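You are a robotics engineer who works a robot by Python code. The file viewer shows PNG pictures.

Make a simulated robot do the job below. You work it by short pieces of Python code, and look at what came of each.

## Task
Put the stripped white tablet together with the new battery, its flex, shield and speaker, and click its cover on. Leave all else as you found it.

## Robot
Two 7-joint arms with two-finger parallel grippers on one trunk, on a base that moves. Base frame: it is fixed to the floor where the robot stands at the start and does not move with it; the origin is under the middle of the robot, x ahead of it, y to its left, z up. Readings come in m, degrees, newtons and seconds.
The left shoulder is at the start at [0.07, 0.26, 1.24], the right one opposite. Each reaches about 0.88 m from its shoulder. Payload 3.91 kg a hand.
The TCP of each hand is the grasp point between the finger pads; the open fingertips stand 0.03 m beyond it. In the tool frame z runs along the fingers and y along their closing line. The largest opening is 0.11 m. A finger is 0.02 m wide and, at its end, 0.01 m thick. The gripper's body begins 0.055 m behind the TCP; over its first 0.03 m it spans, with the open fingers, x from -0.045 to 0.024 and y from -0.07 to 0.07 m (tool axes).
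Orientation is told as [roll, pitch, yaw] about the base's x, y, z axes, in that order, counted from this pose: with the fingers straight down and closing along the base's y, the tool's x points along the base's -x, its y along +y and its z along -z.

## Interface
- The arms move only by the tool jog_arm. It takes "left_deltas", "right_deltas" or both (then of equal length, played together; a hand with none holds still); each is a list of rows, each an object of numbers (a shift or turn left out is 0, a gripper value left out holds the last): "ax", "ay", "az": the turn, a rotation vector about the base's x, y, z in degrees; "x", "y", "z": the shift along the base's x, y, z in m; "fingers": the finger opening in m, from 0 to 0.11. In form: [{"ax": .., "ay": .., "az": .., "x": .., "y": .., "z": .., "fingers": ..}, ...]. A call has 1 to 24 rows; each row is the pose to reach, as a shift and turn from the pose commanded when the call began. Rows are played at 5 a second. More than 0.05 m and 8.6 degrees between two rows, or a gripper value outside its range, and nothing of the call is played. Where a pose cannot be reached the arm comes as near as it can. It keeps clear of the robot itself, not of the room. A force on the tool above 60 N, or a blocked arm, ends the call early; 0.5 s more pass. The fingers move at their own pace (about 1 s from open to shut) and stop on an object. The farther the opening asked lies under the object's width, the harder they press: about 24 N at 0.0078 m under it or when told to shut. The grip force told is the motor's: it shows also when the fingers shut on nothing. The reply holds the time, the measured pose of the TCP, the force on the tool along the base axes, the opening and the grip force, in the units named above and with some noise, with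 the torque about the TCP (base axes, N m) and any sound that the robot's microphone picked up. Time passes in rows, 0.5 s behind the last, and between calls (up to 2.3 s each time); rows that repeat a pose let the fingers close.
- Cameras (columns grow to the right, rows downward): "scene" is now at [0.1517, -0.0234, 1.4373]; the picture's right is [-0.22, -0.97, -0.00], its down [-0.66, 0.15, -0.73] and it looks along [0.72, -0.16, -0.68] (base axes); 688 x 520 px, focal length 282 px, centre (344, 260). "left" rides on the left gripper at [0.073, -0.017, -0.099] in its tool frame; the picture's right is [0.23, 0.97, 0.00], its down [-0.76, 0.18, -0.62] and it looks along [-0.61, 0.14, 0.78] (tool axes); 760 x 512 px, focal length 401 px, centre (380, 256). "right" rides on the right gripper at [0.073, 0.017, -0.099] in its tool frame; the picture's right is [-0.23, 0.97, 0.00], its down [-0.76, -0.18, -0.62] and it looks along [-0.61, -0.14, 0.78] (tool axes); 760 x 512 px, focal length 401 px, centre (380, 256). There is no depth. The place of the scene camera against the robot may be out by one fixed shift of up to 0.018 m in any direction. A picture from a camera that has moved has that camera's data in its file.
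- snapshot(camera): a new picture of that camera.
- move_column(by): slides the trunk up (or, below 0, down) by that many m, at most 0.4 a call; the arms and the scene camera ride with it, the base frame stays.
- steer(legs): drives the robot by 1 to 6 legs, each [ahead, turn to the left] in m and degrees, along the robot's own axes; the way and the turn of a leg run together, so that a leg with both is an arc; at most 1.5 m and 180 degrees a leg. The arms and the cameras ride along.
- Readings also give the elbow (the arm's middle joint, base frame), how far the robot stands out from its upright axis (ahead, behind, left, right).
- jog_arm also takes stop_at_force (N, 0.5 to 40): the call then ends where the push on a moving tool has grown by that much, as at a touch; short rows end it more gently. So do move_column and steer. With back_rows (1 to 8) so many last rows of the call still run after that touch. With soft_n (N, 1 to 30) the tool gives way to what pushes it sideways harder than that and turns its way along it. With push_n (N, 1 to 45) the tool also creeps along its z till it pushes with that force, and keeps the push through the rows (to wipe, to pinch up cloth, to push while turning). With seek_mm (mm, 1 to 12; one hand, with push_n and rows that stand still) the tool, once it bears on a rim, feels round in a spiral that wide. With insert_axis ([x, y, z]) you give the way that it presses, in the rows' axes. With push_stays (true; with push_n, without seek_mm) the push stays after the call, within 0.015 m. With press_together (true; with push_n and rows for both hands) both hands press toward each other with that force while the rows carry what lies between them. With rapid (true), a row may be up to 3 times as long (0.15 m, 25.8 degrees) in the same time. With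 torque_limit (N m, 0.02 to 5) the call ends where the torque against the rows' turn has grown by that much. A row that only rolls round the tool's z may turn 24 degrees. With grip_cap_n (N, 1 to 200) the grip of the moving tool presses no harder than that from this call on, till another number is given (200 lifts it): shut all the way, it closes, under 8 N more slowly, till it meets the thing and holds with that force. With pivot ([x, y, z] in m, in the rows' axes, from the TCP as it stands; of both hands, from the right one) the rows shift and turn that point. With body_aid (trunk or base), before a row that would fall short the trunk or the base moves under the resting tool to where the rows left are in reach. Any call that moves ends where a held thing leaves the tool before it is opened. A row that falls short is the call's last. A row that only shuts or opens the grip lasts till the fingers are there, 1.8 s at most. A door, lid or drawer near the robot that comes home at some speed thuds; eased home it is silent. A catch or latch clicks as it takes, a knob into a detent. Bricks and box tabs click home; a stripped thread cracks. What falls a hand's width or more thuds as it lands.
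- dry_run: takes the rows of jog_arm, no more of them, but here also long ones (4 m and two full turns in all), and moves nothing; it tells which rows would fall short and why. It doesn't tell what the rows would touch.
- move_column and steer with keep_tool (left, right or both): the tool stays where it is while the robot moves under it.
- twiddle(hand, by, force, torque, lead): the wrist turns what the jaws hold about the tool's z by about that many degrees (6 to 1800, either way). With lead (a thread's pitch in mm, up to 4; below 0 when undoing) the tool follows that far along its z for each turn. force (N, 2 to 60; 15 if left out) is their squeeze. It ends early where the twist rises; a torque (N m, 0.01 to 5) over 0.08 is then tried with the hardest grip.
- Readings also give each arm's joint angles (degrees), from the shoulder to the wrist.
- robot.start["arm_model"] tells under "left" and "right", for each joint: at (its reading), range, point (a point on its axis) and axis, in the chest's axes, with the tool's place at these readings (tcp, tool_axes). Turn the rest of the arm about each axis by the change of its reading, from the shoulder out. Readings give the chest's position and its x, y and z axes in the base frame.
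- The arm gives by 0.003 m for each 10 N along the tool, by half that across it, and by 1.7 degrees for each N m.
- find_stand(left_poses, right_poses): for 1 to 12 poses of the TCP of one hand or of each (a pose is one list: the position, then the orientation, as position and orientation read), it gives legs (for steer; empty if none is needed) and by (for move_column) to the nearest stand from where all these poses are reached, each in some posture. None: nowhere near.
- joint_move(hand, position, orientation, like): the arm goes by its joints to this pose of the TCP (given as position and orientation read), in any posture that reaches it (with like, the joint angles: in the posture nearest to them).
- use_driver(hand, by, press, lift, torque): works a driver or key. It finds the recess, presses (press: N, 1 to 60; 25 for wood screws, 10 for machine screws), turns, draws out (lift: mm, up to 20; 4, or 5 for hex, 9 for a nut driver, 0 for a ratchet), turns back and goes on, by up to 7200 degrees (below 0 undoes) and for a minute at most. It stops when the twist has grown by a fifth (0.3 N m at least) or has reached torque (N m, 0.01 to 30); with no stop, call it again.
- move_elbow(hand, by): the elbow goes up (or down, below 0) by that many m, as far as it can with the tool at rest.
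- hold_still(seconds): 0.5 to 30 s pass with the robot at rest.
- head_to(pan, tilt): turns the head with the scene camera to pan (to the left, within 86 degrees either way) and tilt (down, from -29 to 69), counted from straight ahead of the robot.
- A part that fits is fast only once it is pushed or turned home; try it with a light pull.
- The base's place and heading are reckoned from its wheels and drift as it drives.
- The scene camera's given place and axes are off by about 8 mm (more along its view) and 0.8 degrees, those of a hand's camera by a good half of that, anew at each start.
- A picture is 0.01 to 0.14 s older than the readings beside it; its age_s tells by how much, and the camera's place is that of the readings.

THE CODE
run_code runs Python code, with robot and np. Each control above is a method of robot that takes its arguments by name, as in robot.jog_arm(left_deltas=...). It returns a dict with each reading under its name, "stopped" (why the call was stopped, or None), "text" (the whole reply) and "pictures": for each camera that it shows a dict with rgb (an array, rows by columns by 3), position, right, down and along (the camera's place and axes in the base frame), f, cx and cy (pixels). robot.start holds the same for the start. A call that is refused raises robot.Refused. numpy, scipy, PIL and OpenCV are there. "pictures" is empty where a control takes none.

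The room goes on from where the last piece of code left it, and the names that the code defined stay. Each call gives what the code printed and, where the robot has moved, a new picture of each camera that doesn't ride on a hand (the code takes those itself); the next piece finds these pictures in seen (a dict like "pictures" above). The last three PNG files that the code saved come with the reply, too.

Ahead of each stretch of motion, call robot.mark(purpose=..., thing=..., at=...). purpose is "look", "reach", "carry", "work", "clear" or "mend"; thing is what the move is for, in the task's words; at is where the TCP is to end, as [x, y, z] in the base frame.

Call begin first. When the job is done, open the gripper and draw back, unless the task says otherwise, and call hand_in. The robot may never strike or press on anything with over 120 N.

Request:
begin()

```text
The code runs in /workdir/runs/start0.
time_s: 0.0
left_position: [0.5677, 0.0618, 1.0088]
left_orientation: [0.0, 0.0, 0.1]
left_force: [0.4, -0.8, 0.3]
left_ft_torque: [-0.02, 0.04, -0.01]
left_opening: 0.11
left_grasp_force: 0.0
left_joint angles: [99.1, 5.3, -99.5, 76.8, -83.6, 10.8, 161.4]
left_elbow: [0.4455, 0.264, 1.2927]
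right_position: [0.4732, -0.4205, 1.0936]
right_orientation: [0.0, 0.1, 0.0]
right_force: [0.6, 0.2, -0.2]
right_ft_torque: [0.01, -0.02, 0.01]
right_opening: 0.11
right_grasp_force: 0.0
right_joint angles: [-39.5, 133.6, 32.8, 110.0, -63.9, 24.9, 142.5]
right_elbow: [0.2652, -0.5245, 1.433]
trunk travel left (down, up): [-0.75, 0.19]
robot x, y, heading: [0.0035, -0.001, 0.1]
stands out: [0.615, 0.284, 0.334, 0.607]
chest position: [-0.0007, 0.0002, 1.2393]
chest axes: [[1.0, 0.0, -0.0002], [0.0, 1.0, 0.0002], [0.0002, -0.0002, 1.0]]
head pan, tilt: [-12.9, 42.8]
at 0 s; pictures: scene
```

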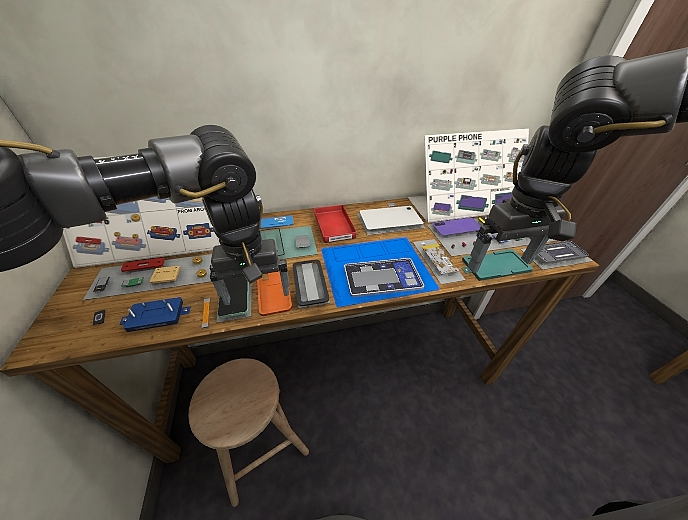

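```python
from PIL import Image
import numpy as np, os
print(os.getcwd())
print(robot.start.keys())
print(robot.start['arm_model'])
def save(p,name,crop=None,scale=1):
    im=Image.fromarray(p['rgb'])
    if crop: im=im.crop(crop)
    if scale!=1: im=im.resize((int(im.width*scale),int(im.height*scale)),Image.LANCZOS)
    im.save(name)
S=robot.snapshot(camera='scene'); print(S['text'])
ps=S['pictures']['scene']
pl=robot.snapshot(camera='left')['pictures']['left']
pr=robot.snapshot(camera='right')['pictures']['right']
save(ps,'s.png',(190,170,480,340),5)
save(pl,'l.png',None,2)
save(pr,'r.png',None,2)
for p in (ps,pl,pr): print({k:v for k,v in p.items() if k!='rgb'})
```

```text
/workdir/runs/start0
dict_keys(['stopped', 'text', 'time_s', 'left_position', 'left_orientation', 'left_force', 'left_ft_torque', 'left_opening', 'left_grasp_force', 'left_joint angles', 'left_elbow', 'right_position', 'right_orientation', 'right_force', 'right_ft_torque', 'right_opening', 'right_grasp_force', 'right_joint angles', 'right_elbow', 'trunk travel left (down, up)', 'robot x, y, heading', 'stands out', 'chest position', 'chest axes', 'head pan, tilt', 'pictures', 'arm_model'])
{'left': {'at': [99.09, 5.25, -99.49, 76.79, -83.65, 10.78, 161.38], 'range': [[-66.0, 170.0], [-23.0, 147.0], [-147.0, 147.0], [2.0, 144.0], [-84.0, 84.0], [-115.0, 115.0], [-172.0, 172.0]], 'point': [[0.0698, 0.188, 0.0001], [0.0698, 0.2604, 0.0], [0.1814, 0.2708, 0.0179], [0.4454, 0.2646, 0.055], [0.5525, 0.0572, 0.0357], [0.5662, 0.0619, -0.0405], [0.5662, 0.0618, -0.0955]], 'axis': [[0.0, -1.0, 0.0002], [-0.1582, 0.0002, 0.9874], [-0.9833, -0.0916, -0.1575], [0.1411, 0.1639, -0.9763], [-0.9309, -0.3136, -0.1872], [-0.3192, 0.9477, -0.0003], [-0.0003, 0.0002, 1.0]], 'slides': [False, False, False, False, False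, False, False], 'tcp': [0.5663, 0.0618, -0.2305], 'tool_axes': [[-1.0, 0.0001, -0.0003], [0.0001, 1.0, -0.0002], [0.0003, -0.0002, -1.0]]}, 'right': {'at': [-39.47, 133.63, 32.85, 109.98, -63.9, 24.92, 142.51], 'range': [[-66.0, 170.0], [-23.0, 147.0], [-147.0, 147.0], [2.0, 144.0], [-84.0, 84.0], [-115.0, 115.0], [-172.0, 172.0]], 'point': [[0.0698, -0.1876, 0.0001], [0.0698, -0.2599, 0.0001], [0.1195, -0.3421, 0.0606], [0.2635, -0.5222, 0.1946], [0.447, -0.4003, 0.1151], [0.4729, -0.4203, 0.0448], [0.4729, -0.4203, -0.0102]], 'axis': [[0.0, -1.0, 0.0002], [-0.7721, 0.0001, 0.6355], [0.4385, -0.7238, 0.5328], [-0.0323, 0.5798, 0.8141], [0.719, -0.5524, 0.4219], [0.6093, 0.793, -0.0001], [0.0004, -0.0004, -1.0]], 'slides': [False, False, False, False, False, False, False], 'tcp': [0.473, -0.4204, -0.1452], 'tool_axes': [[-1.0, 0.0008, -0.0004], [0.0008, 1.0, -0.0004], [0.0004, -0.0004, -1.0]]}}
taken
{'position': array([ 0.1517, -0.0234,  1.4373]), 'right': array([-2.226e-01, -9.749e-01, -1.000e-04]), 'down': array([-0.662 ,  0.1512, -0.7341]), 'along': array([ 0.7157, -0.1633, -0.679 ]), 'f': 281.8, 'cx': 344.0, 'cy': 260.0, 'age_s': 0.027}
{'position': array([0.4938, 0.0447, 1.1082]), 'right': array([-2.268e-01,  9.740e-01,  8.000e-04]), 'down': array([0.7611, 0.1768, 0.6242]), 'along': array([ 0.6078,  0.1421, -0.7813]), 'f': 401.1, 'cx': 380.0, 'cy': 256.0, 'age_s': 0.031}
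{'position': array([ 0.3995, -0.4049,  1.1939]), 'right': array([0.2273, 0.9739, 0.002 ]), 'down': array([ 0.7604, -0.1787,  0.6244]), 'along': array([ 0.6084, -0.1403, -0.7811]), 'f': 401.1, 'cx': 380.0, 'cy': 256.0, 'age_s': 0.042}
at 0 s; pictures: s.png, l.png, r.png
```

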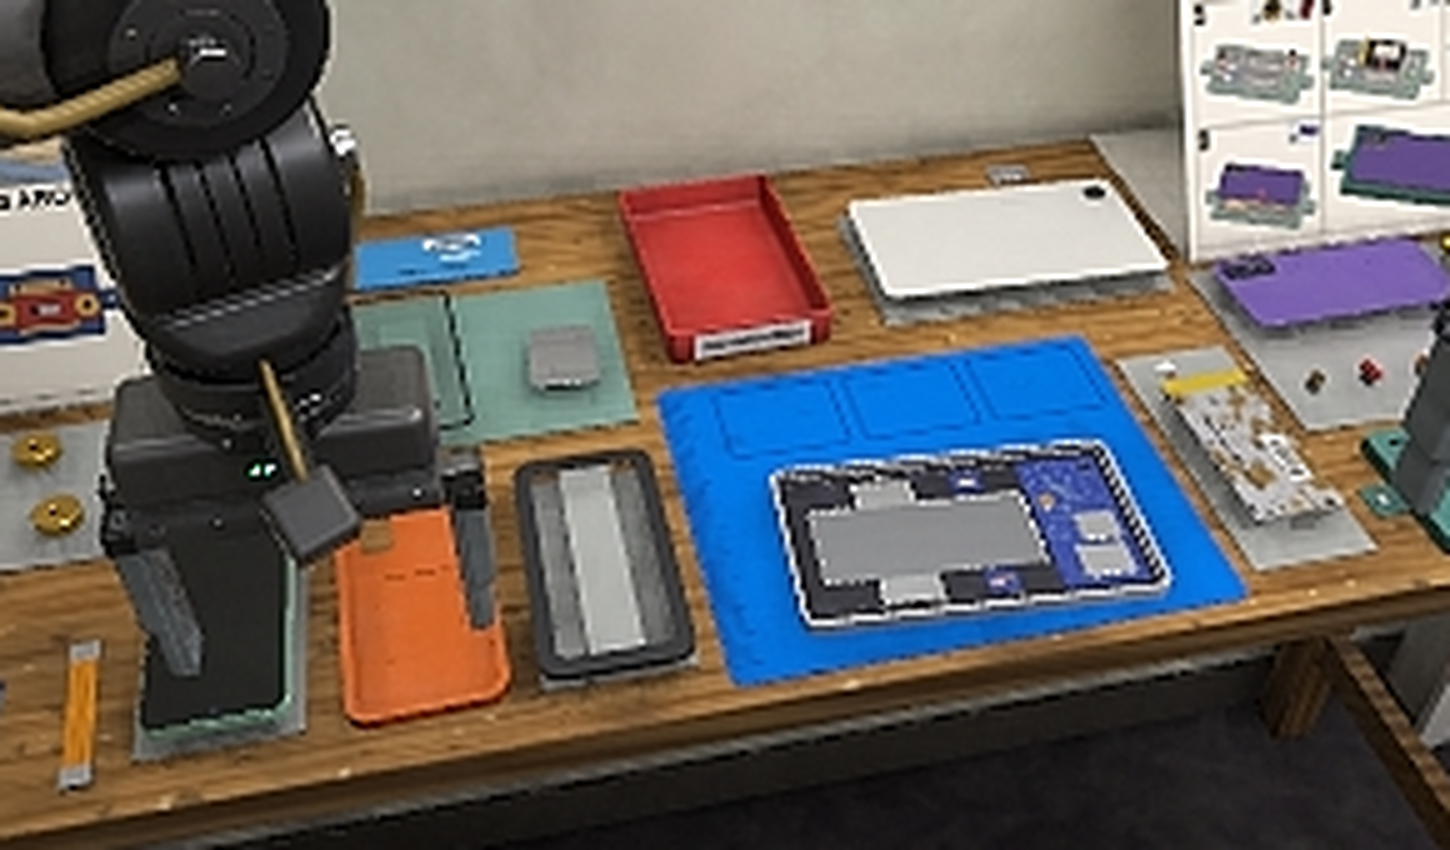

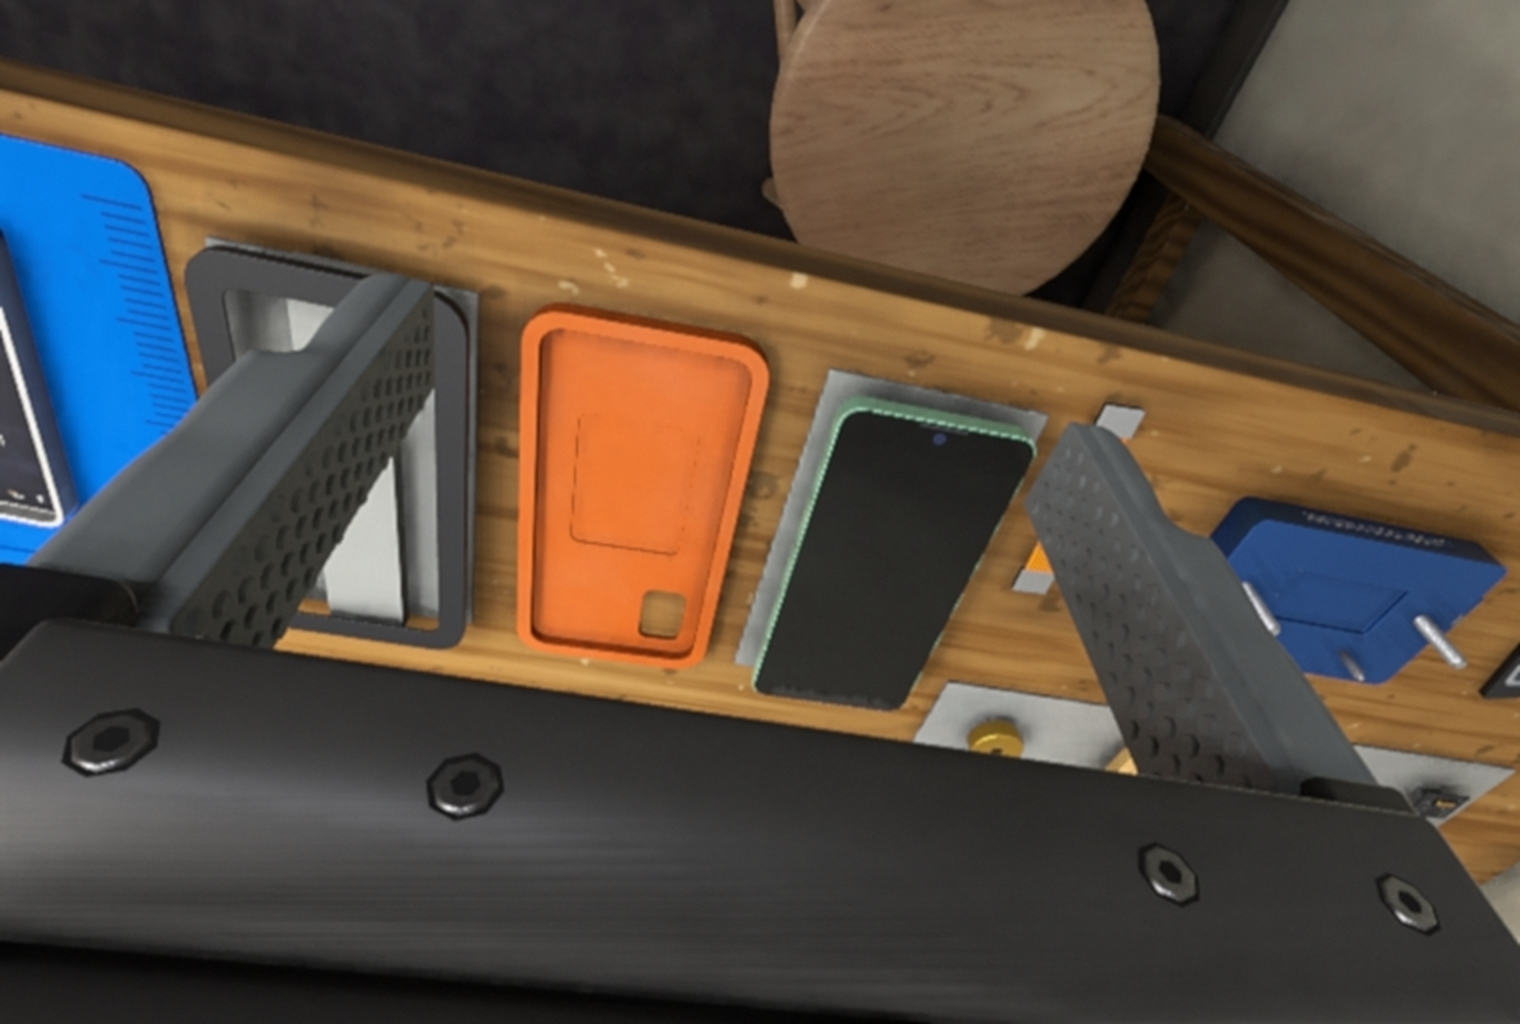

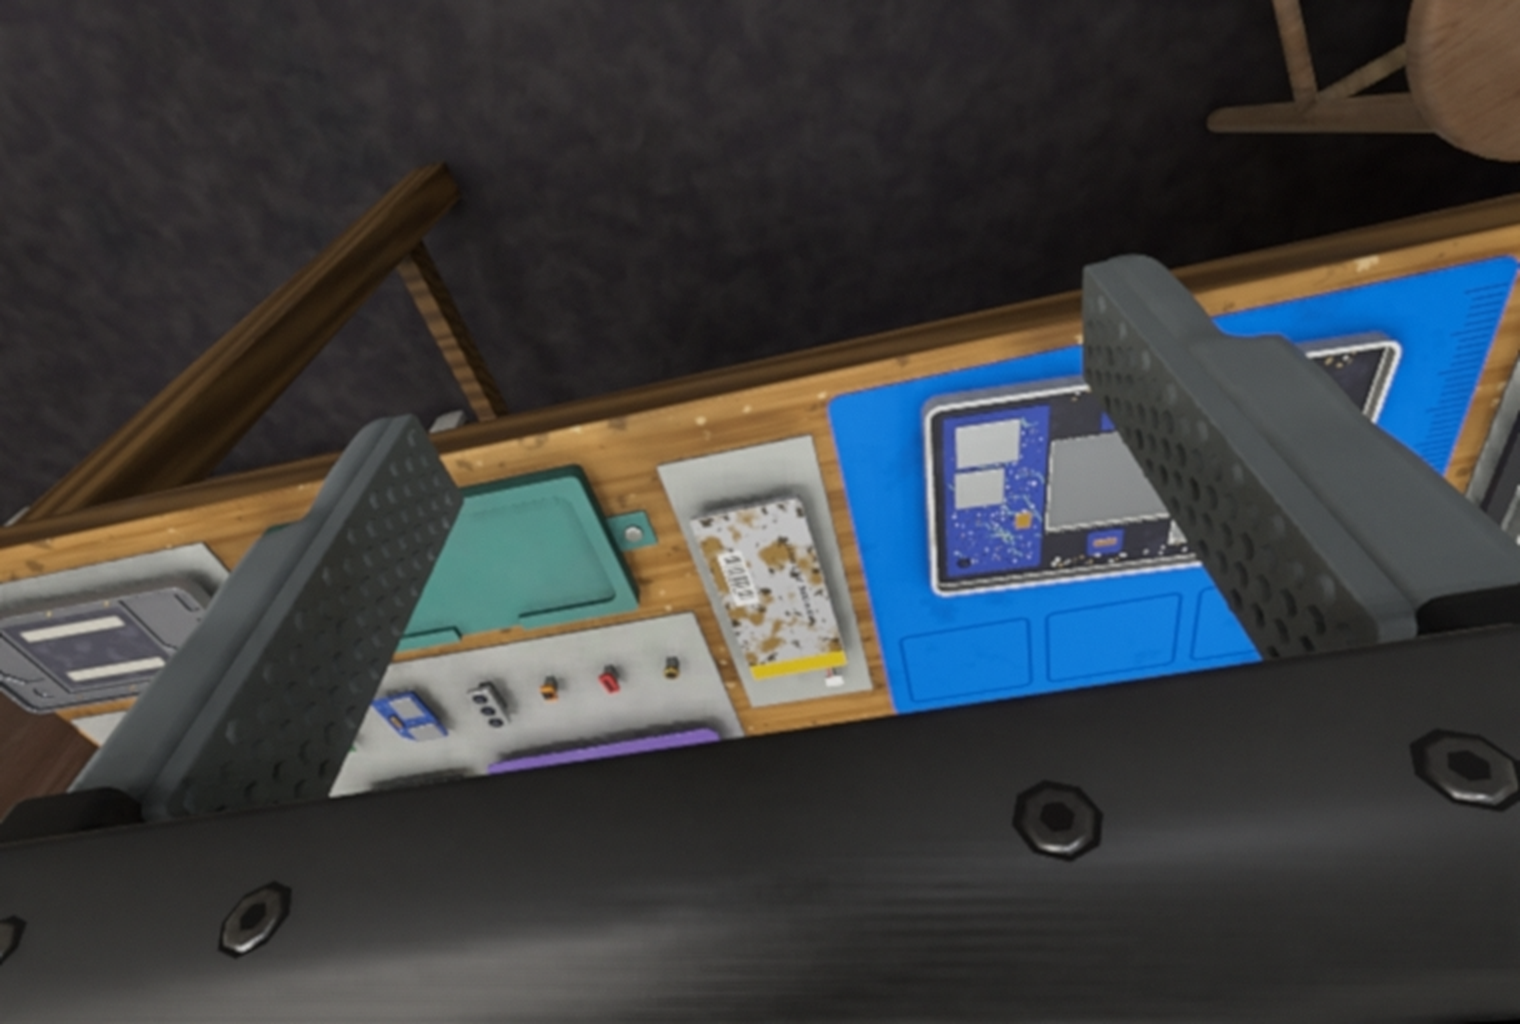

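```python
def avg(cam,n=6):
    L=[robot.snapshot(camera=cam)['pictures'][cam] for i in range(n)]
    p=dict(L[-1]); p['rgb']=np.clip(np.mean([q['rgb'].astype(float) for q in L],0)+.5,0,255).astype(np.uint8)
    for k in ('position','right','down','along'): p[k]=np.mean([q[k] for q in L],0)
    return p
ps=avg('scene',8); pl=avg('left'); pr=avg('right')
ps0,pl0,pr0=ps,pl,pr
save(ps,'s1.png',(50,180,250,350),7)
save(ps,'s2.png',(410,120,610,290),7)
save(ps,'s3.png',(290,190,470,315),8)
```

```text
at 0 s; pictures: s1.png, s2.png, s3.png
```

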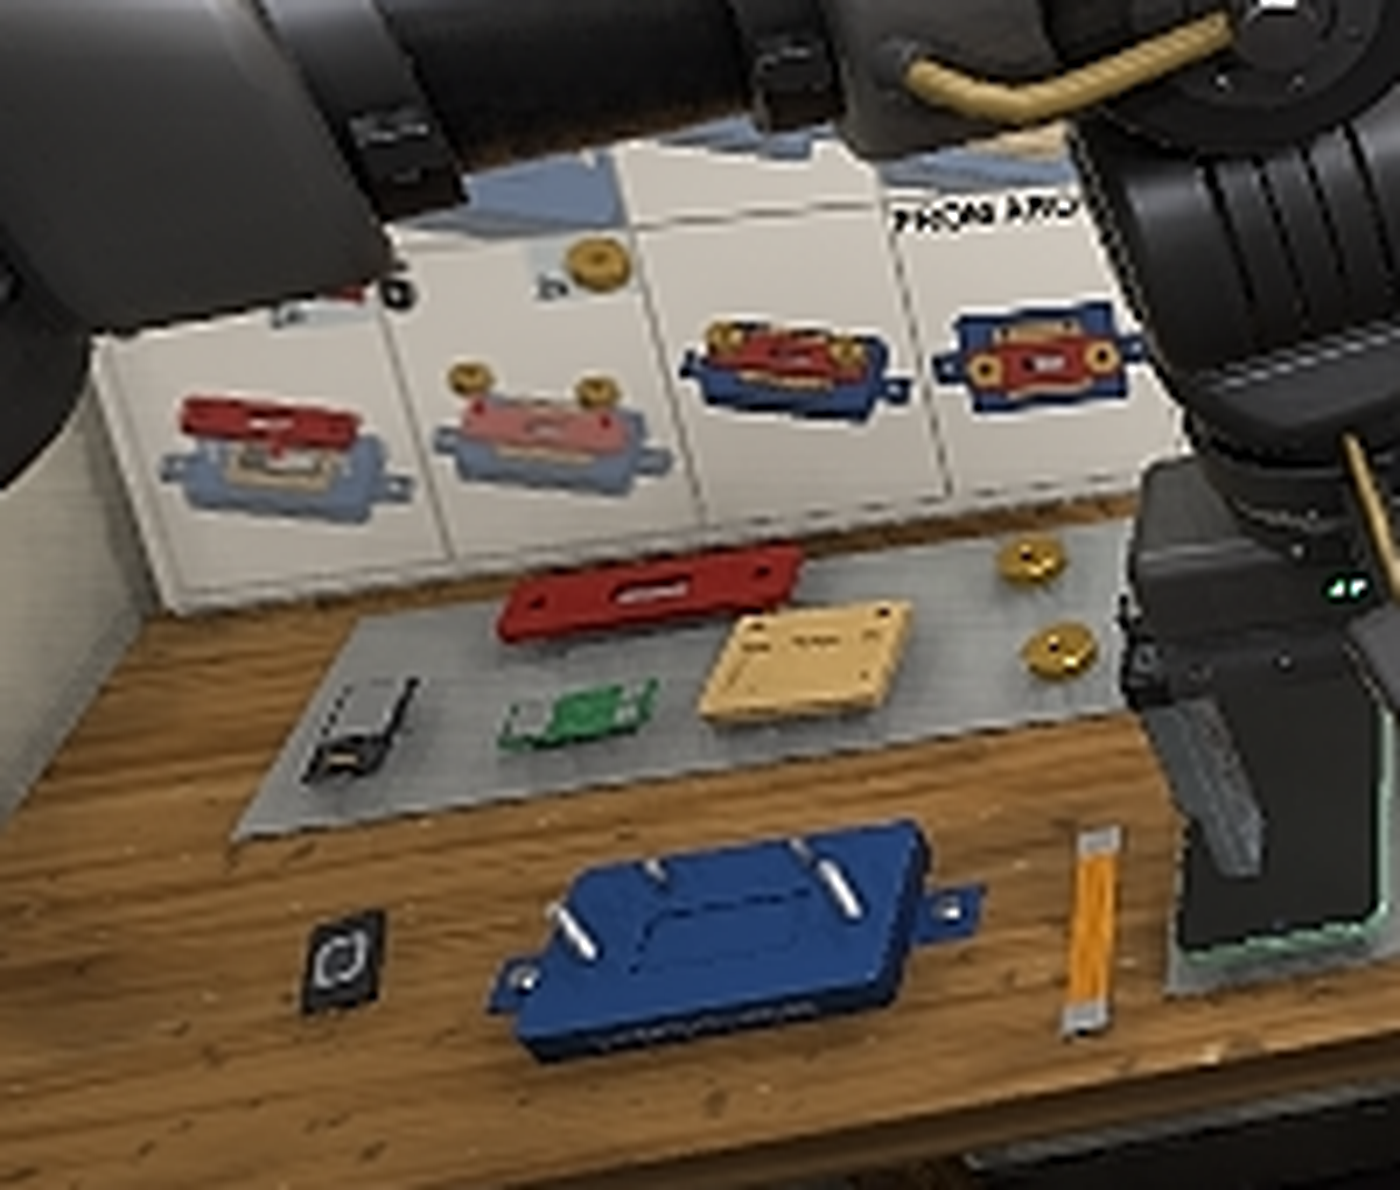

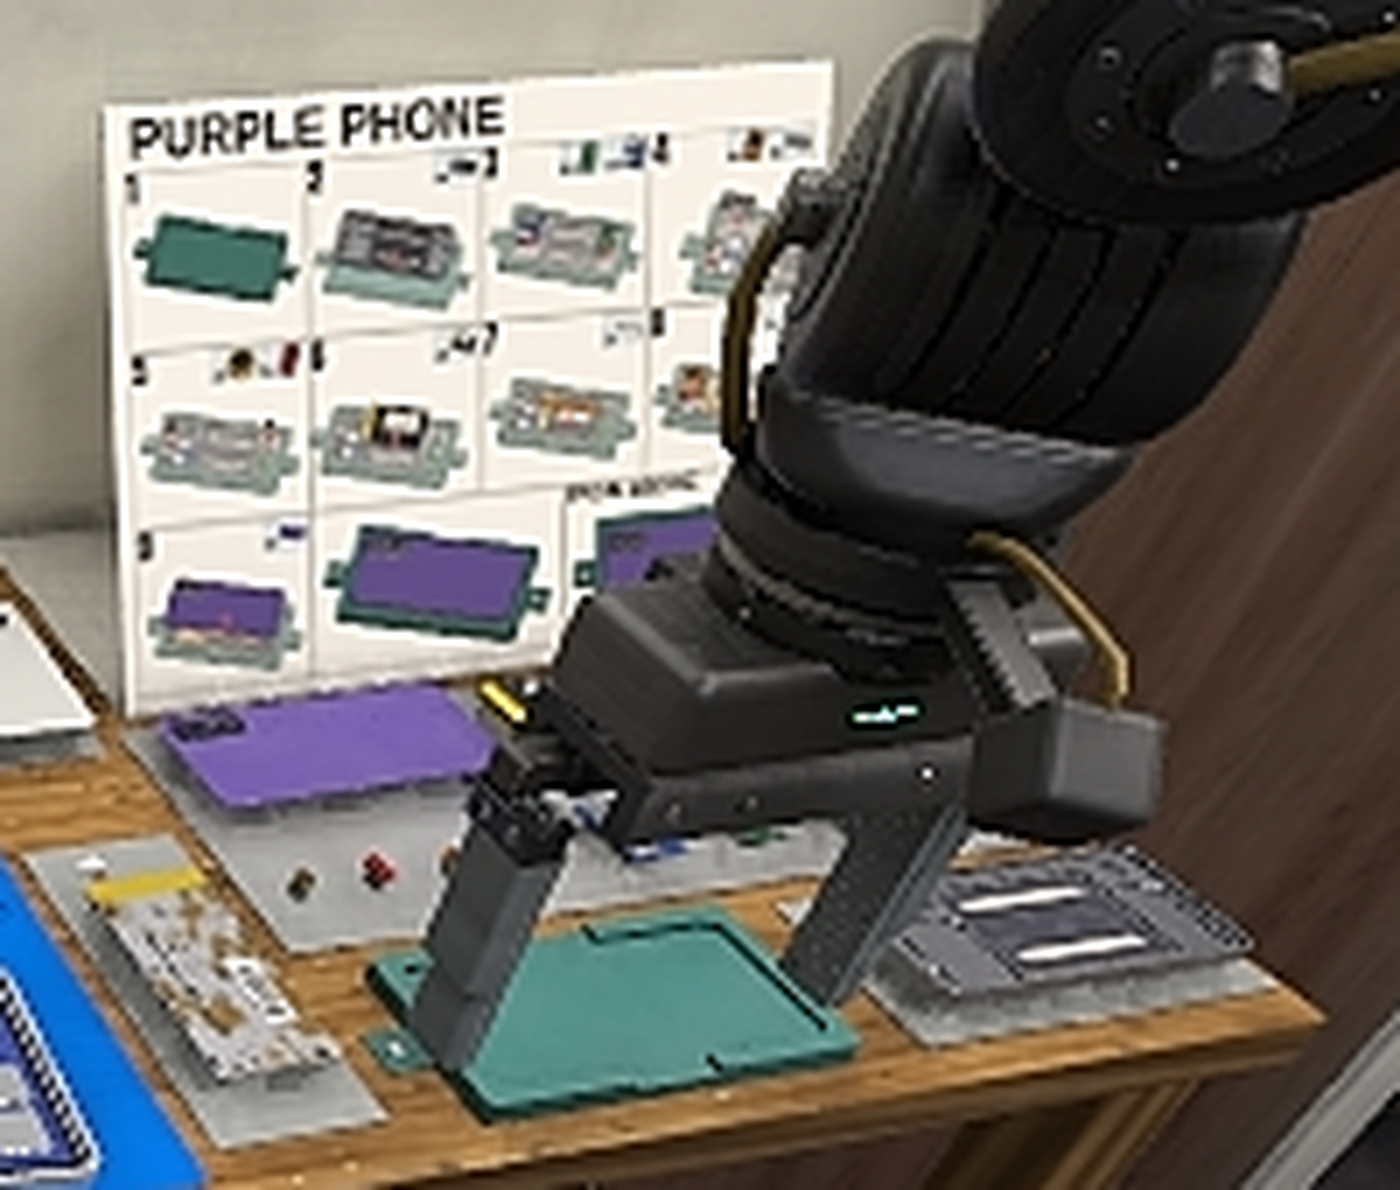

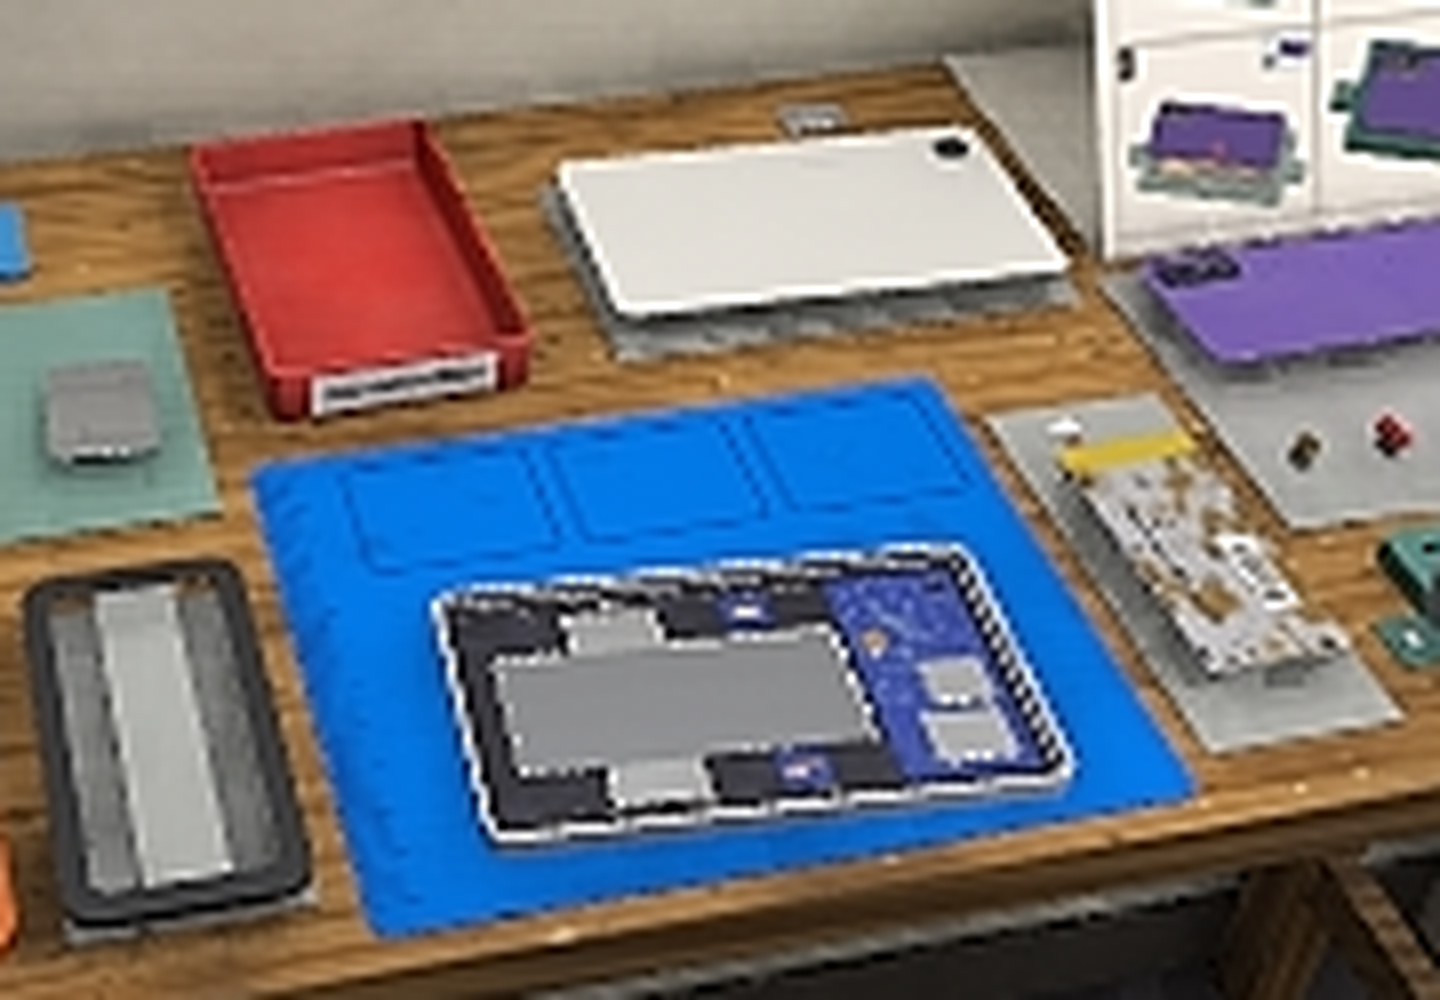

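```python
def ray(p,u,v):
    d=p['along']+p['right']*(u-p['cx'])/p['f']+p['down']*(v-p['cy'])/p['f']
    return np.array(p['position']),d/np.linalg.norm(d)
def onz(p,u,v,z):
    o,d=ray(p,u,v); return o+d*(z-o[2])/d[2]
def proj(p,X):
    X=np.asarray(X,float)-p['position']; w=X@p['along']
    return np.stack([p['cx']+p['f']*(X@p['right'])/w,p['cy']+p['f']*(X@p['down'])/w],-1)
def tri(obs):
    A=np.zeros((3,3));b=np.zeros(3)
    for p,u,v in obs:
        o,d=ray(p,u,v);M=np.eye(3)-np.outer(d,d);A+=M;b+=M@o
    X=np.linalg.solve(A,b)
    return X,[np.round(proj(p,X)-[u,v],1) for p,u,v in obs]
np.set_printoptions(precision=4,suppress=True)
s3=lambda x,y:(290+x/8,190+y/8)
s1=lambda x,y:(50+x/7,180+y/7)
print(tri([(ps,*s3(1210,752)),(pr,812/2,436/2)]))
print(tri([(ps,*s3(1403,716)),(pr,657/2,466/2)]))
print(tri([(ps,*s3(985,413)),(pr,872/2,690/2)]))
print(tri([(ps,*s3(1160,393)),(pr,752/2,707/2)]))
print(tri([(ps,*s1(1168,995)),(pl,1048/2,413/2)]))
print(tri([(ps,*s3(370,940)),(pr,1518/2,257/2),(pl,143/2,160/2)]))
save(pr,'r1.png',(440,150,720,320),5)
save(pr,'r2.png',(310,200,460,370),7)
save(pl,'l1.png',(480,180,620,320),7)
```

```text
(array([ 0.6444, -0.4325,  0.8149]), [array([-0.5, -1. ]), array([-1. , -2.6])])
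(array([ 0.6619, -0.5308,  0.791 ]), [array([-0.3, -0.4]), array([-0.5, -1.1])])
(array([ 0.8463, -0.4281,  0.8272]), [array([ 0.1, -2.7]), array([-0.1, -6.9])])
(array([ 0.8513, -0.515 ,  0.8208]), [array([ 0.2, -3.1]), array([ 0.4, -7.7])])
(array([0.6364, 0.2   , 0.8275]), [array([0.5, 0.3]), array([1.1, 1.5])])
(array([ 0.5994, -0.1119,  0.8548]), [array([ 2.6, -2. ]), array([ 4.3, -2.7]), array([13.1, -0.4])])
at 0 s; pictures: r1.png, r2.png, l1.png
```

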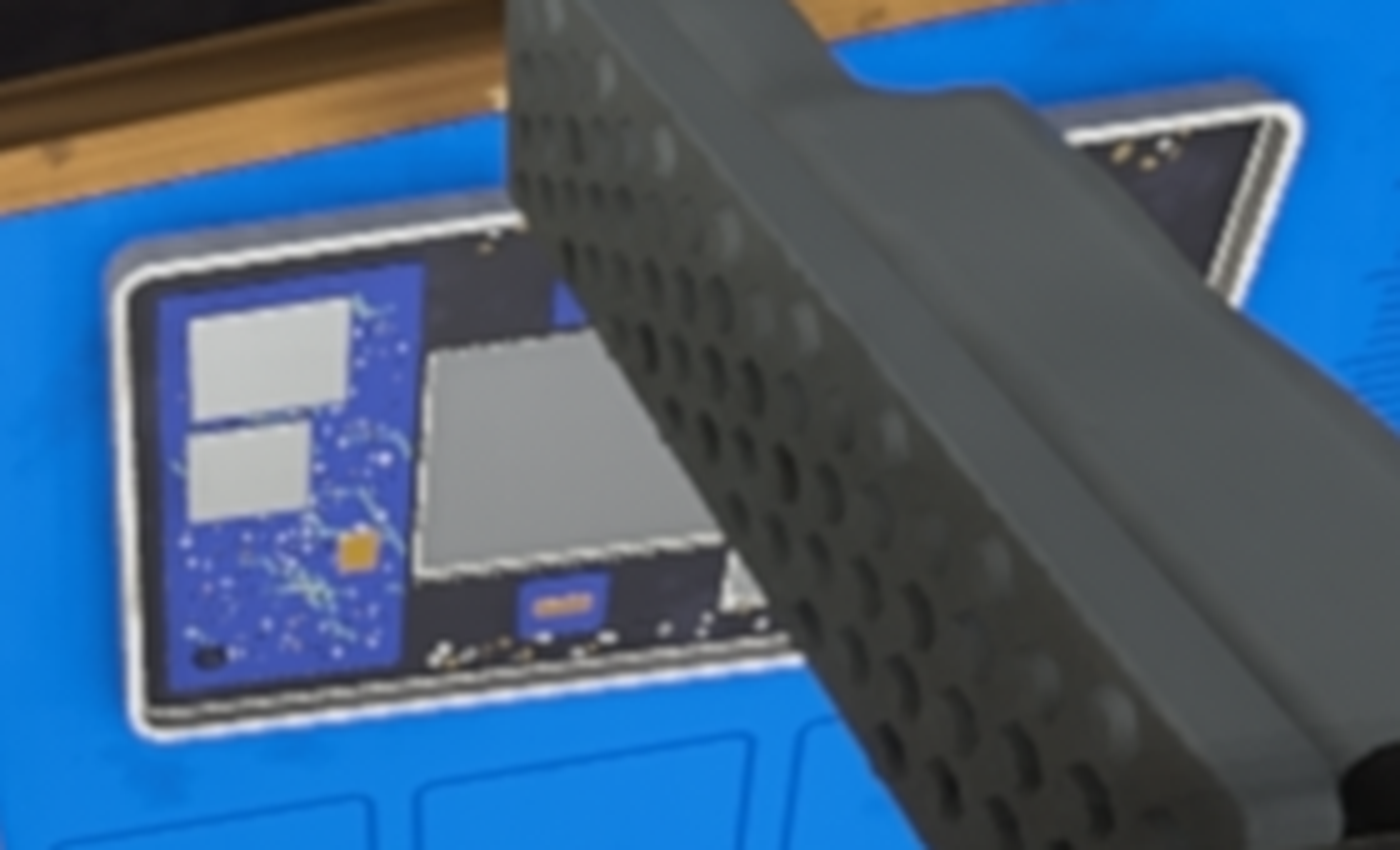

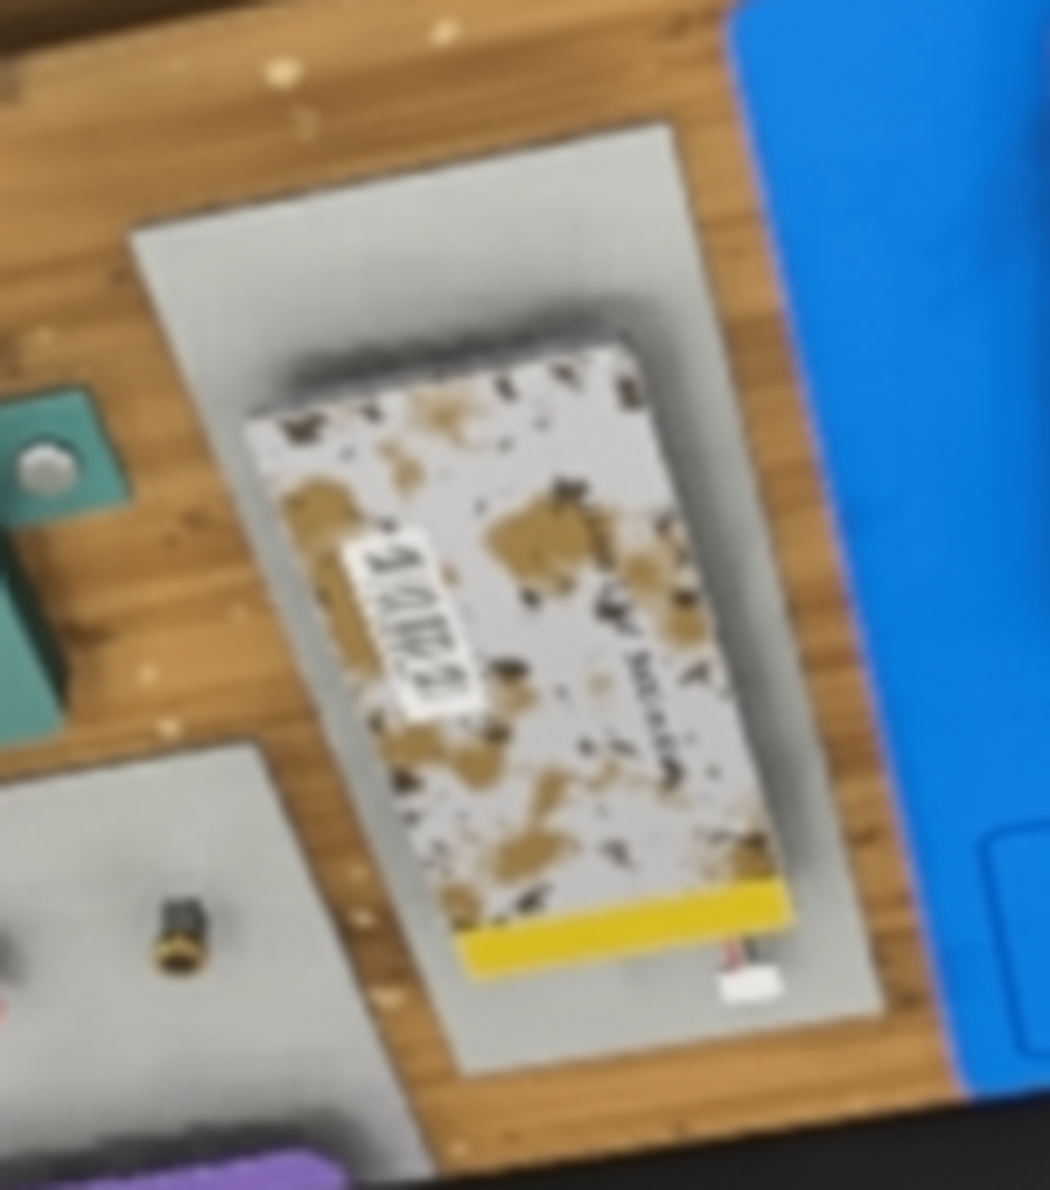

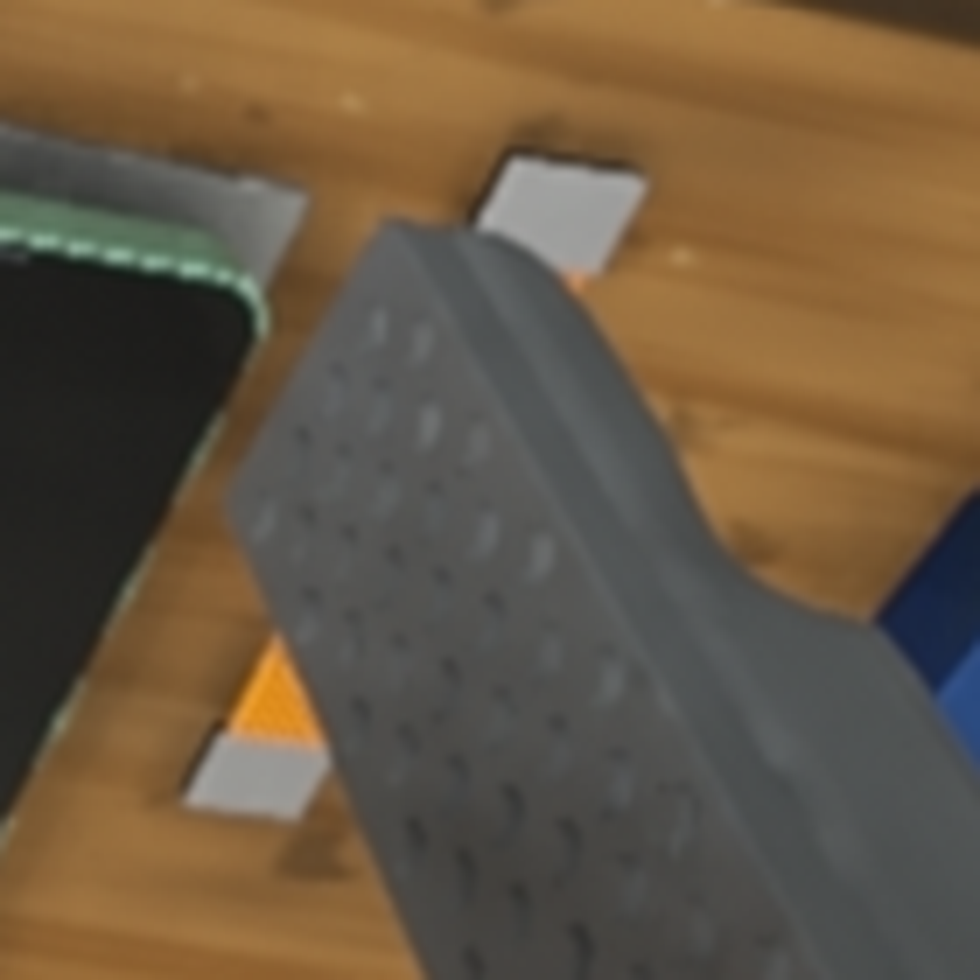

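```python
import cv2
def topview(p,x0,x1,y0,y1,z,res=0.001,grid=None,interp=cv2.INTER_CUBIC):
    # picture up = +x, picture left = +y
    xs=np.arange(x1,x0,-res); ys=np.arange(y1,y0,-res)
    X,Y=np.meshgrid(xs,ys,indexing='ij')
    uv=proj(p,np.stack([X,Y,np.full_like(X,z)],-1)).astype(np.float32)
    im=cv2.remap(p['rgb'],uv[...,0]-0.5,uv[...,1]-0.5,interp)
    if grid:
        for x in np.arange(np.ceil(x0/grid)*grid,x1,grid):
            r=int(round((x1-x)/res)); cv2.line(im,(0,r),(12,r),(255,255,0),1); cv2.putText(im,'%.3f'%x,(14,r+4),0,0.4,(255,255,0),1)
            for y in np.arange(np.ceil(y0/grid)*grid,y1,grid):
                c=int(round((y1-y)/res)); cv2.drawMarker(im,(c,r),(255,255,0),0,5,1)
        for y in np.arange(np.ceil(y0/grid)*grid,y1,grid):
            c=int(round((y1-y)/res)); cv2.putText(im,'%.3f'%y,(c-20,12),0,0.4,(255,255,0),1)
    return im
Image.fromarray(topview(ps,0.5,1.2,-1.05,0.75,0.825,0.001,0.1)).save('top.png')
print('stool',tri([(ps,235,400),(pl,965/2,100/2)]))
for z in (0.45,0.5,0.55):
    print(z,[onz(ps,u,v,z) for u,v in [(190,410),(280,395),(240,358),(228,447)]],[onz(pl,u/2,v/2,z) for u,v in [(770,130),(1160,70)]])
print('feet',[onz(ps,u,v,0) for u,v in [(236,505),(307,453),(487,381),(170,460)]])
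print(onz(pr,1210/2,120/2,0))
```

```text
stool (array([0.585 , 0.2292, 0.4782]), [array([ 4.1, -0.5]), array([8.3, 2.5])])
0.45 [array([0.5993, 0.3919, 0.45  ]), array([0.5819, 0.1017, 0.45  ]), array([0.7516, 0.2398, 0.45  ]), array([0.4633, 0.2631, 0.45  ])] [array([0.6418, 0.0875, 0.45  ]), array([0.5379, 0.355 , 0.45  ])]
0.5 [array([0.5766, 0.3709, 0.5   ]), array([0.5601, 0.0953, 0.5   ]), array([0.7212, 0.2265, 0.5   ]), array([0.4475, 0.2486, 0.5   ])] [array([0.6306, 0.0842, 0.5   ]), array([0.5345, 0.3315, 0.5   ])]
0.55 [array([0.554 , 0.3498, 0.55  ]), array([0.5383, 0.089 , 0.55  ]), array([0.6908, 0.2132, 0.55  ]), array([0.4317, 0.234 , 0.55  ])] [array([0.6193, 0.081 , 0.55  ]), array([0.5312, 0.3079, 0.55  ])]
feet [array([0.3977, 0.3496, 0.    ]), array([0.5063, 0.0596, 0.    ]), array([ 0.6121, -0.8808,  0.    ]), array([0.6108, 0.6306, 0.    ])]
[0.8004 0.1379 0.    ]
at 0 s; pictures: top.png
```

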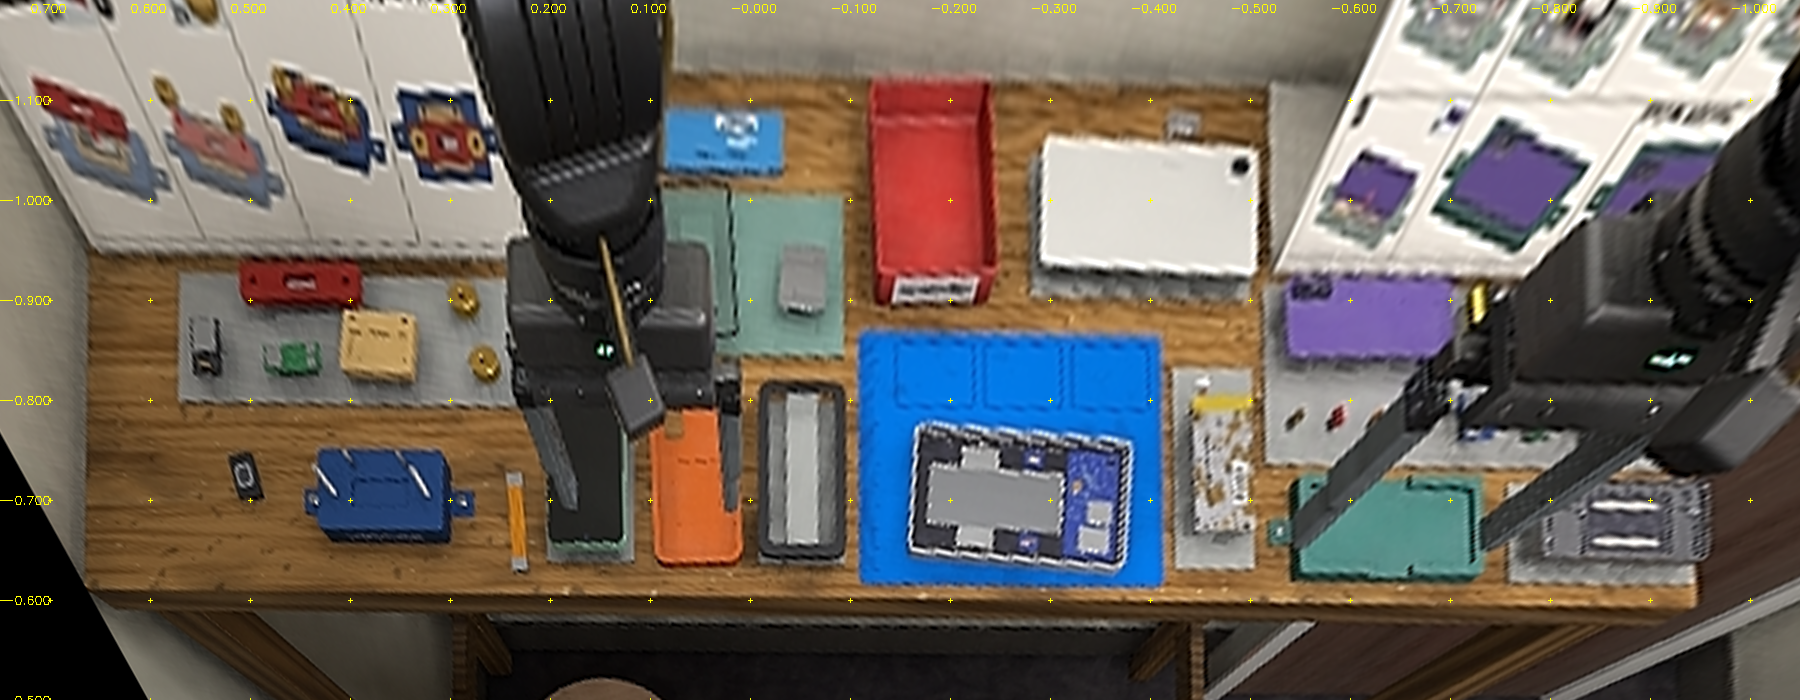

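```python
import time
def fs(l=None,r=None):
    kw={}
    if l: kw['left_poses']=l
    if r: kw['right_poses']=r
    try:
        R=robot.find_stand(**kw); print(R['text'] if isinstance(R,dict) else R)
    except Exception as e: print('ERR',e)
bat=[0.74,-0.47,0.87,0,0,0]; tabR=[0.70,-0.245,0.86,0,0,-95]; shield=[1.07,-0.43,0.855,0,0,0]
flex=[0.68,0.235,0.855,0,0,0]; spk=[0.725,0.505,0.855,0,0,10]; tabL=[0.70,-0.28,0.86,0,0,0]
fs(r=[bat,tabR])
fs(r=[bat,tabR,shield])
fs(l=[flex,tabL])
fs(l=[flex,spk,tabL])
fs(l=[flex,spk])
fs(l=[tabL],r=[bat,tabR,shield])
fs(l=[flex,tabL],r=[bat,tabR,shield])
fs(l=[[0.98,-0.28,0.88,0,0,0],[0.7,-0.15,0.86,0,0,0]],r=[[0.98,-0.5,0.88,0,0,0],[0.7,-0.38,0.86,0,0,0]])
```

```text
legs: [[0.0, -45.0], [0.2121, 0.0], [0.0, 45.0]]
by: 0.0
legs: [[0.0, -26.6], [0.6708, 0.0], [0.0, 26.6]]
by: 0.1
legs: [[0.0, -45.0], [0.3182, 0.0], [0.0, 45.0]]
by: 0.0
legs: [[0.0, -18.4], [0.2372, 0.0], [0.0, 3.4]]
by: -0.1
legs: [[0.0, 45.0], [0.2121, 0.0], [0.0, -45.0]]
by: 0.0
legs: [[0.0, -26.6], [0.6708, 0.0], [0.0, 26.6]]
by: 0.1
legs: [[0.0, -26.6], [0.6708, 0.0], [0.0, 26.6]]
by: 0.1
legs: [[0.0, -29.7], [0.6047, 0.0], [0.0, 29.7]]
by: 0.1
at 0 s; pictures: scene
```

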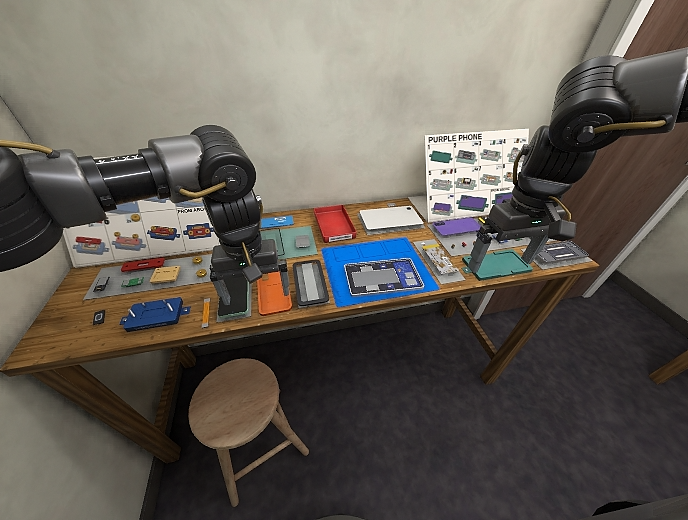

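```python
from scipy.spatial.transform import Rotation as Rot
from scipy.optimize import least_squares
AM=robot.start['arm_model']
R0=np.array([[-1,0,0],[0,1,0],[0,0,-1.]])
def ori2R(o): return Rot.from_euler('xyz',o,degrees=True).as_matrix()@R0
def R2ori(R): return Rot.from_matrix(R@R0.T).as_euler('xyz',degrees=True)
def rod(a,t):
    K=np.array([[0,-a[2],a[1]],[a[2],0,-a[0]],[-a[1],a[0],0]]);return np.eye(3)+np.sin(t)*K+(1-np.cos(t))*K@K
_A={h:dict(at=np.array(AM[h]['at']),pt=np.array(AM[h]['point']),ax=np.array(AM[h]['axis'])/np.linalg.norm(AM[h]['axis'],axis=1)[:,None],rg=np.array(AM[h]['range']),tcp=np.array(AM[h]['tcp']),R=np.array(AM[h]['tool_axes']).T) for h in AM}
def fk(h,q,jac=False):
    m=_A[h];R=np.eye(3);t=np.zeros(3);P=[];Ax=[]
    for i in range(7):
        P.append(R@m['pt'][i]+t);Ax.append(R@m['ax'][i])
        Ri=rod(m['ax'][i],np.radians(q[i]-m['at'][i]));ti=m['pt'][i]-Ri@m['pt'][i]
        t=R@ti+t;R=R@Ri
    p=R@m['tcp']+t;Rt=R@m['R']
    if jac:
        P=np.array(P);Ax=np.array(Ax)
        return p,Rt,P,np.vstack([np.cross(Ax,p-P).T,Ax.T])
    return p,Rt,np.array(P)
def ik(h,p,R,q0,margin=3,it=120):
    m=_A[h];q=np.array(q0,float);lo=m['rg'][:,0]+margin;hi=m['rg'][:,1]-margin
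    W=np.array([1,1,1,.25,.25,.25])
    for k in range(it):
        pc,Rc,P,J=fk(h,q,True)
        e=np.r_[p-pc,Rot.from_matrix(R@Rc.T).as_rotvec()]*W
        if np.linalg.norm(e)<2e-4: break
        J=J*W[:,None]
        free=np.ones(7,bool)
        for _ in range(3):
            Jf=J*free
            dq=Jf.T@np.linalg.solve(Jf@Jf.T+4e-4*np.eye(6),e)
            bad=((q<=lo+1e-6)&(dq<0))|((q>=hi-1e-6)&(dq>0))
            if not (bad&free).any():break
            free&=~bad
        dq=np.degrees(dq);dq*=min(1,12/max(1e-9,abs(dq).max()))
        q=np.clip(q+dq,lo,hi)
    return q,np.linalg.norm(e)
def tochest(p,R,base):
    bx,by,th,cz=base;Rz=Rot.from_euler('z',th,degrees=True).as_matrix()
    return Rz.T@(np.array(p)-[bx,by,cz]),Rz.T@R
qL=np.array(robot.start['left_joint angles']);qR=np.array(robot.start['right_joint angles'])
rng=np.random.default_rng(0)
def reach(h,pose,base,n=4,q0=None):
    p,R=tochest(pose[:3],ori2R(pose[3:]),base)
    best=(None,9)
    for k in range(n):
        qq=(q0 if q0 is not None else _A[h]['at']) if k==0 else rng.uniform(_A[h]['rg'][:,0],_A[h]['rg'][:,1])
        q,e=ik(h,p,R,qq)
        if e<best[1]:best=(q,e)
        if e<5e-4:break
    return best
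for h in ('left','right'):
    print(h,fk(h,np.zeros(7))[2],fk(h,np.zeros(7))[:2])
for cz in (1.24,1.14,1.04):
  for pitch in (0,-20,-40):
    out=[]
    for x in np.arange(0.5,0.95,0.025):
        q,e=reach('right',[x,-0.26,0.855,0,pitch,0],(0,0,0,cz))
        if e<1e-3: out.append(x)
    print(cz,pitch,max(out) if out else None)
```

```text
left [[ 0.0698  0.188   0.0001]
 [ 0.0697  0.2604  0.0001]
 [ 0.0698  0.2604 -0.1134]
 [ 0.1008  0.2603 -0.3783]
 [ 0.0698  0.2603 -0.6104]
 [ 0.0699  0.2602 -0.688 ]
 [ 0.0699  0.2603 -0.743 ]] (array([ 0.07  ,  0.2603, -0.878 ]), array([[-1.    , -0.0001,  0.0002],
       [-0.0001,  1.    , -0.0002],
       [-0.0002, -0.0002, -1.    ]]))
right [[ 0.0698 -0.1876  0.0001]
 [ 0.0698 -0.2599  0.0001]
 [ 0.0698 -0.2599 -0.1134]
 [ 0.1008 -0.2599 -0.3783]
 [ 0.0698 -0.26   -0.6104]
 [ 0.0699 -0.2599 -0.688 ]
 [ 0.0699 -0.2599 -0.743 ]] (array([ 0.07 , -0.26 , -0.878]), array([[-1.    , -0.0001,  0.0002],
       [-0.0001,  1.    , -0.0003],
       [-0.0002, -0.0003, -1.    ]]))
1.24 0 0.7000000000000002
1.24 -20 0.7750000000000002
1.24 -40 0.8250000000000003
1.14 0 0.6750000000000002
1.14 -20 0.8000000000000003
1.14 -40 0.8500000000000003
1.04 0 0.7500000000000002
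1.04 -20 0.8250000000000003
1.04 -40 0.8500000000000003
at 0 s; pictures: none, as the robot has not moved
```

```python
robot.mark(purpose='look',thing='floor and stool in front of the bench',at=robot.start['right_position'])
r=robot.head_to(pan=0,tilt=62); print(r['text'])
ps1=avg('scene',4)
save(ps1,'s.png',None,2)
Image.fromarray(topview(ps1,-0.2,1.1,-1.1,0.8,0.0,0.0015,0.1)).save('top.png')
print({k:v for k,v in ps1.items() if k!='rgb'})
```

```text
time_s: 1.2
left_position: [0.5677, 0.0618, 1.0088]
left_orientation: [0.0, 0.0, 0.1]
left_force: [0.4, 0.0, -0.7]
left_ft_torque: [0.02, -0.03, -0.03]
left_opening: 0.11
left_grasp_force: 0.0
left_joint angles: [99.1, 5.3, -99.5, 76.8, -83.6, 10.8, 161.4]
left_elbow: [0.4455, 0.264, 1.2927]
right_position: [0.4732, -0.4206, 1.0936]
right_orientation: [0.0, 0.1, 0.0]
right_force: [-0.5, -0.1, 0.4]
right_ft_torque: [0.03, -0.01, 0.01]
right_opening: 0.11
right_grasp_force: 0.1
right_joint angles: [-39.5, 133.6, 32.8, 110.0, -63.9, 24.9, 142.5]
right_elbow: [0.2652, -0.5245, 1.433]
trunk travel left (down, up): [-0.75, 0.19]
robot x, y, heading: [0.0035, -0.001, 0.1]
stands out: [0.615, 0.284, 0.334, 0.607]
chest position: [-0.0006, 0.0001, 1.2393]
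chest axes: [[1.0, 0.0, -0.0002], [0.0, 1.0, 0.0002], [0.0002, -0.0002, 1.0]]
head pan, tilt: [0.0, 62.0]
{'position': array([ 0.128 , -0.0002,  1.4064]), 'right': array([ 0.0005, -1.    , -0.0002]), 'down': array([-0.8834, -0.0003, -0.4686]), 'along': array([ 0.4686,  0.0004, -0.8834]), 'f': 281.8, 'cx': 344.0, 'cy': 260.0, 'age_s': 0.042}
at 1 s; pictures: scene, s.png, top.png
```

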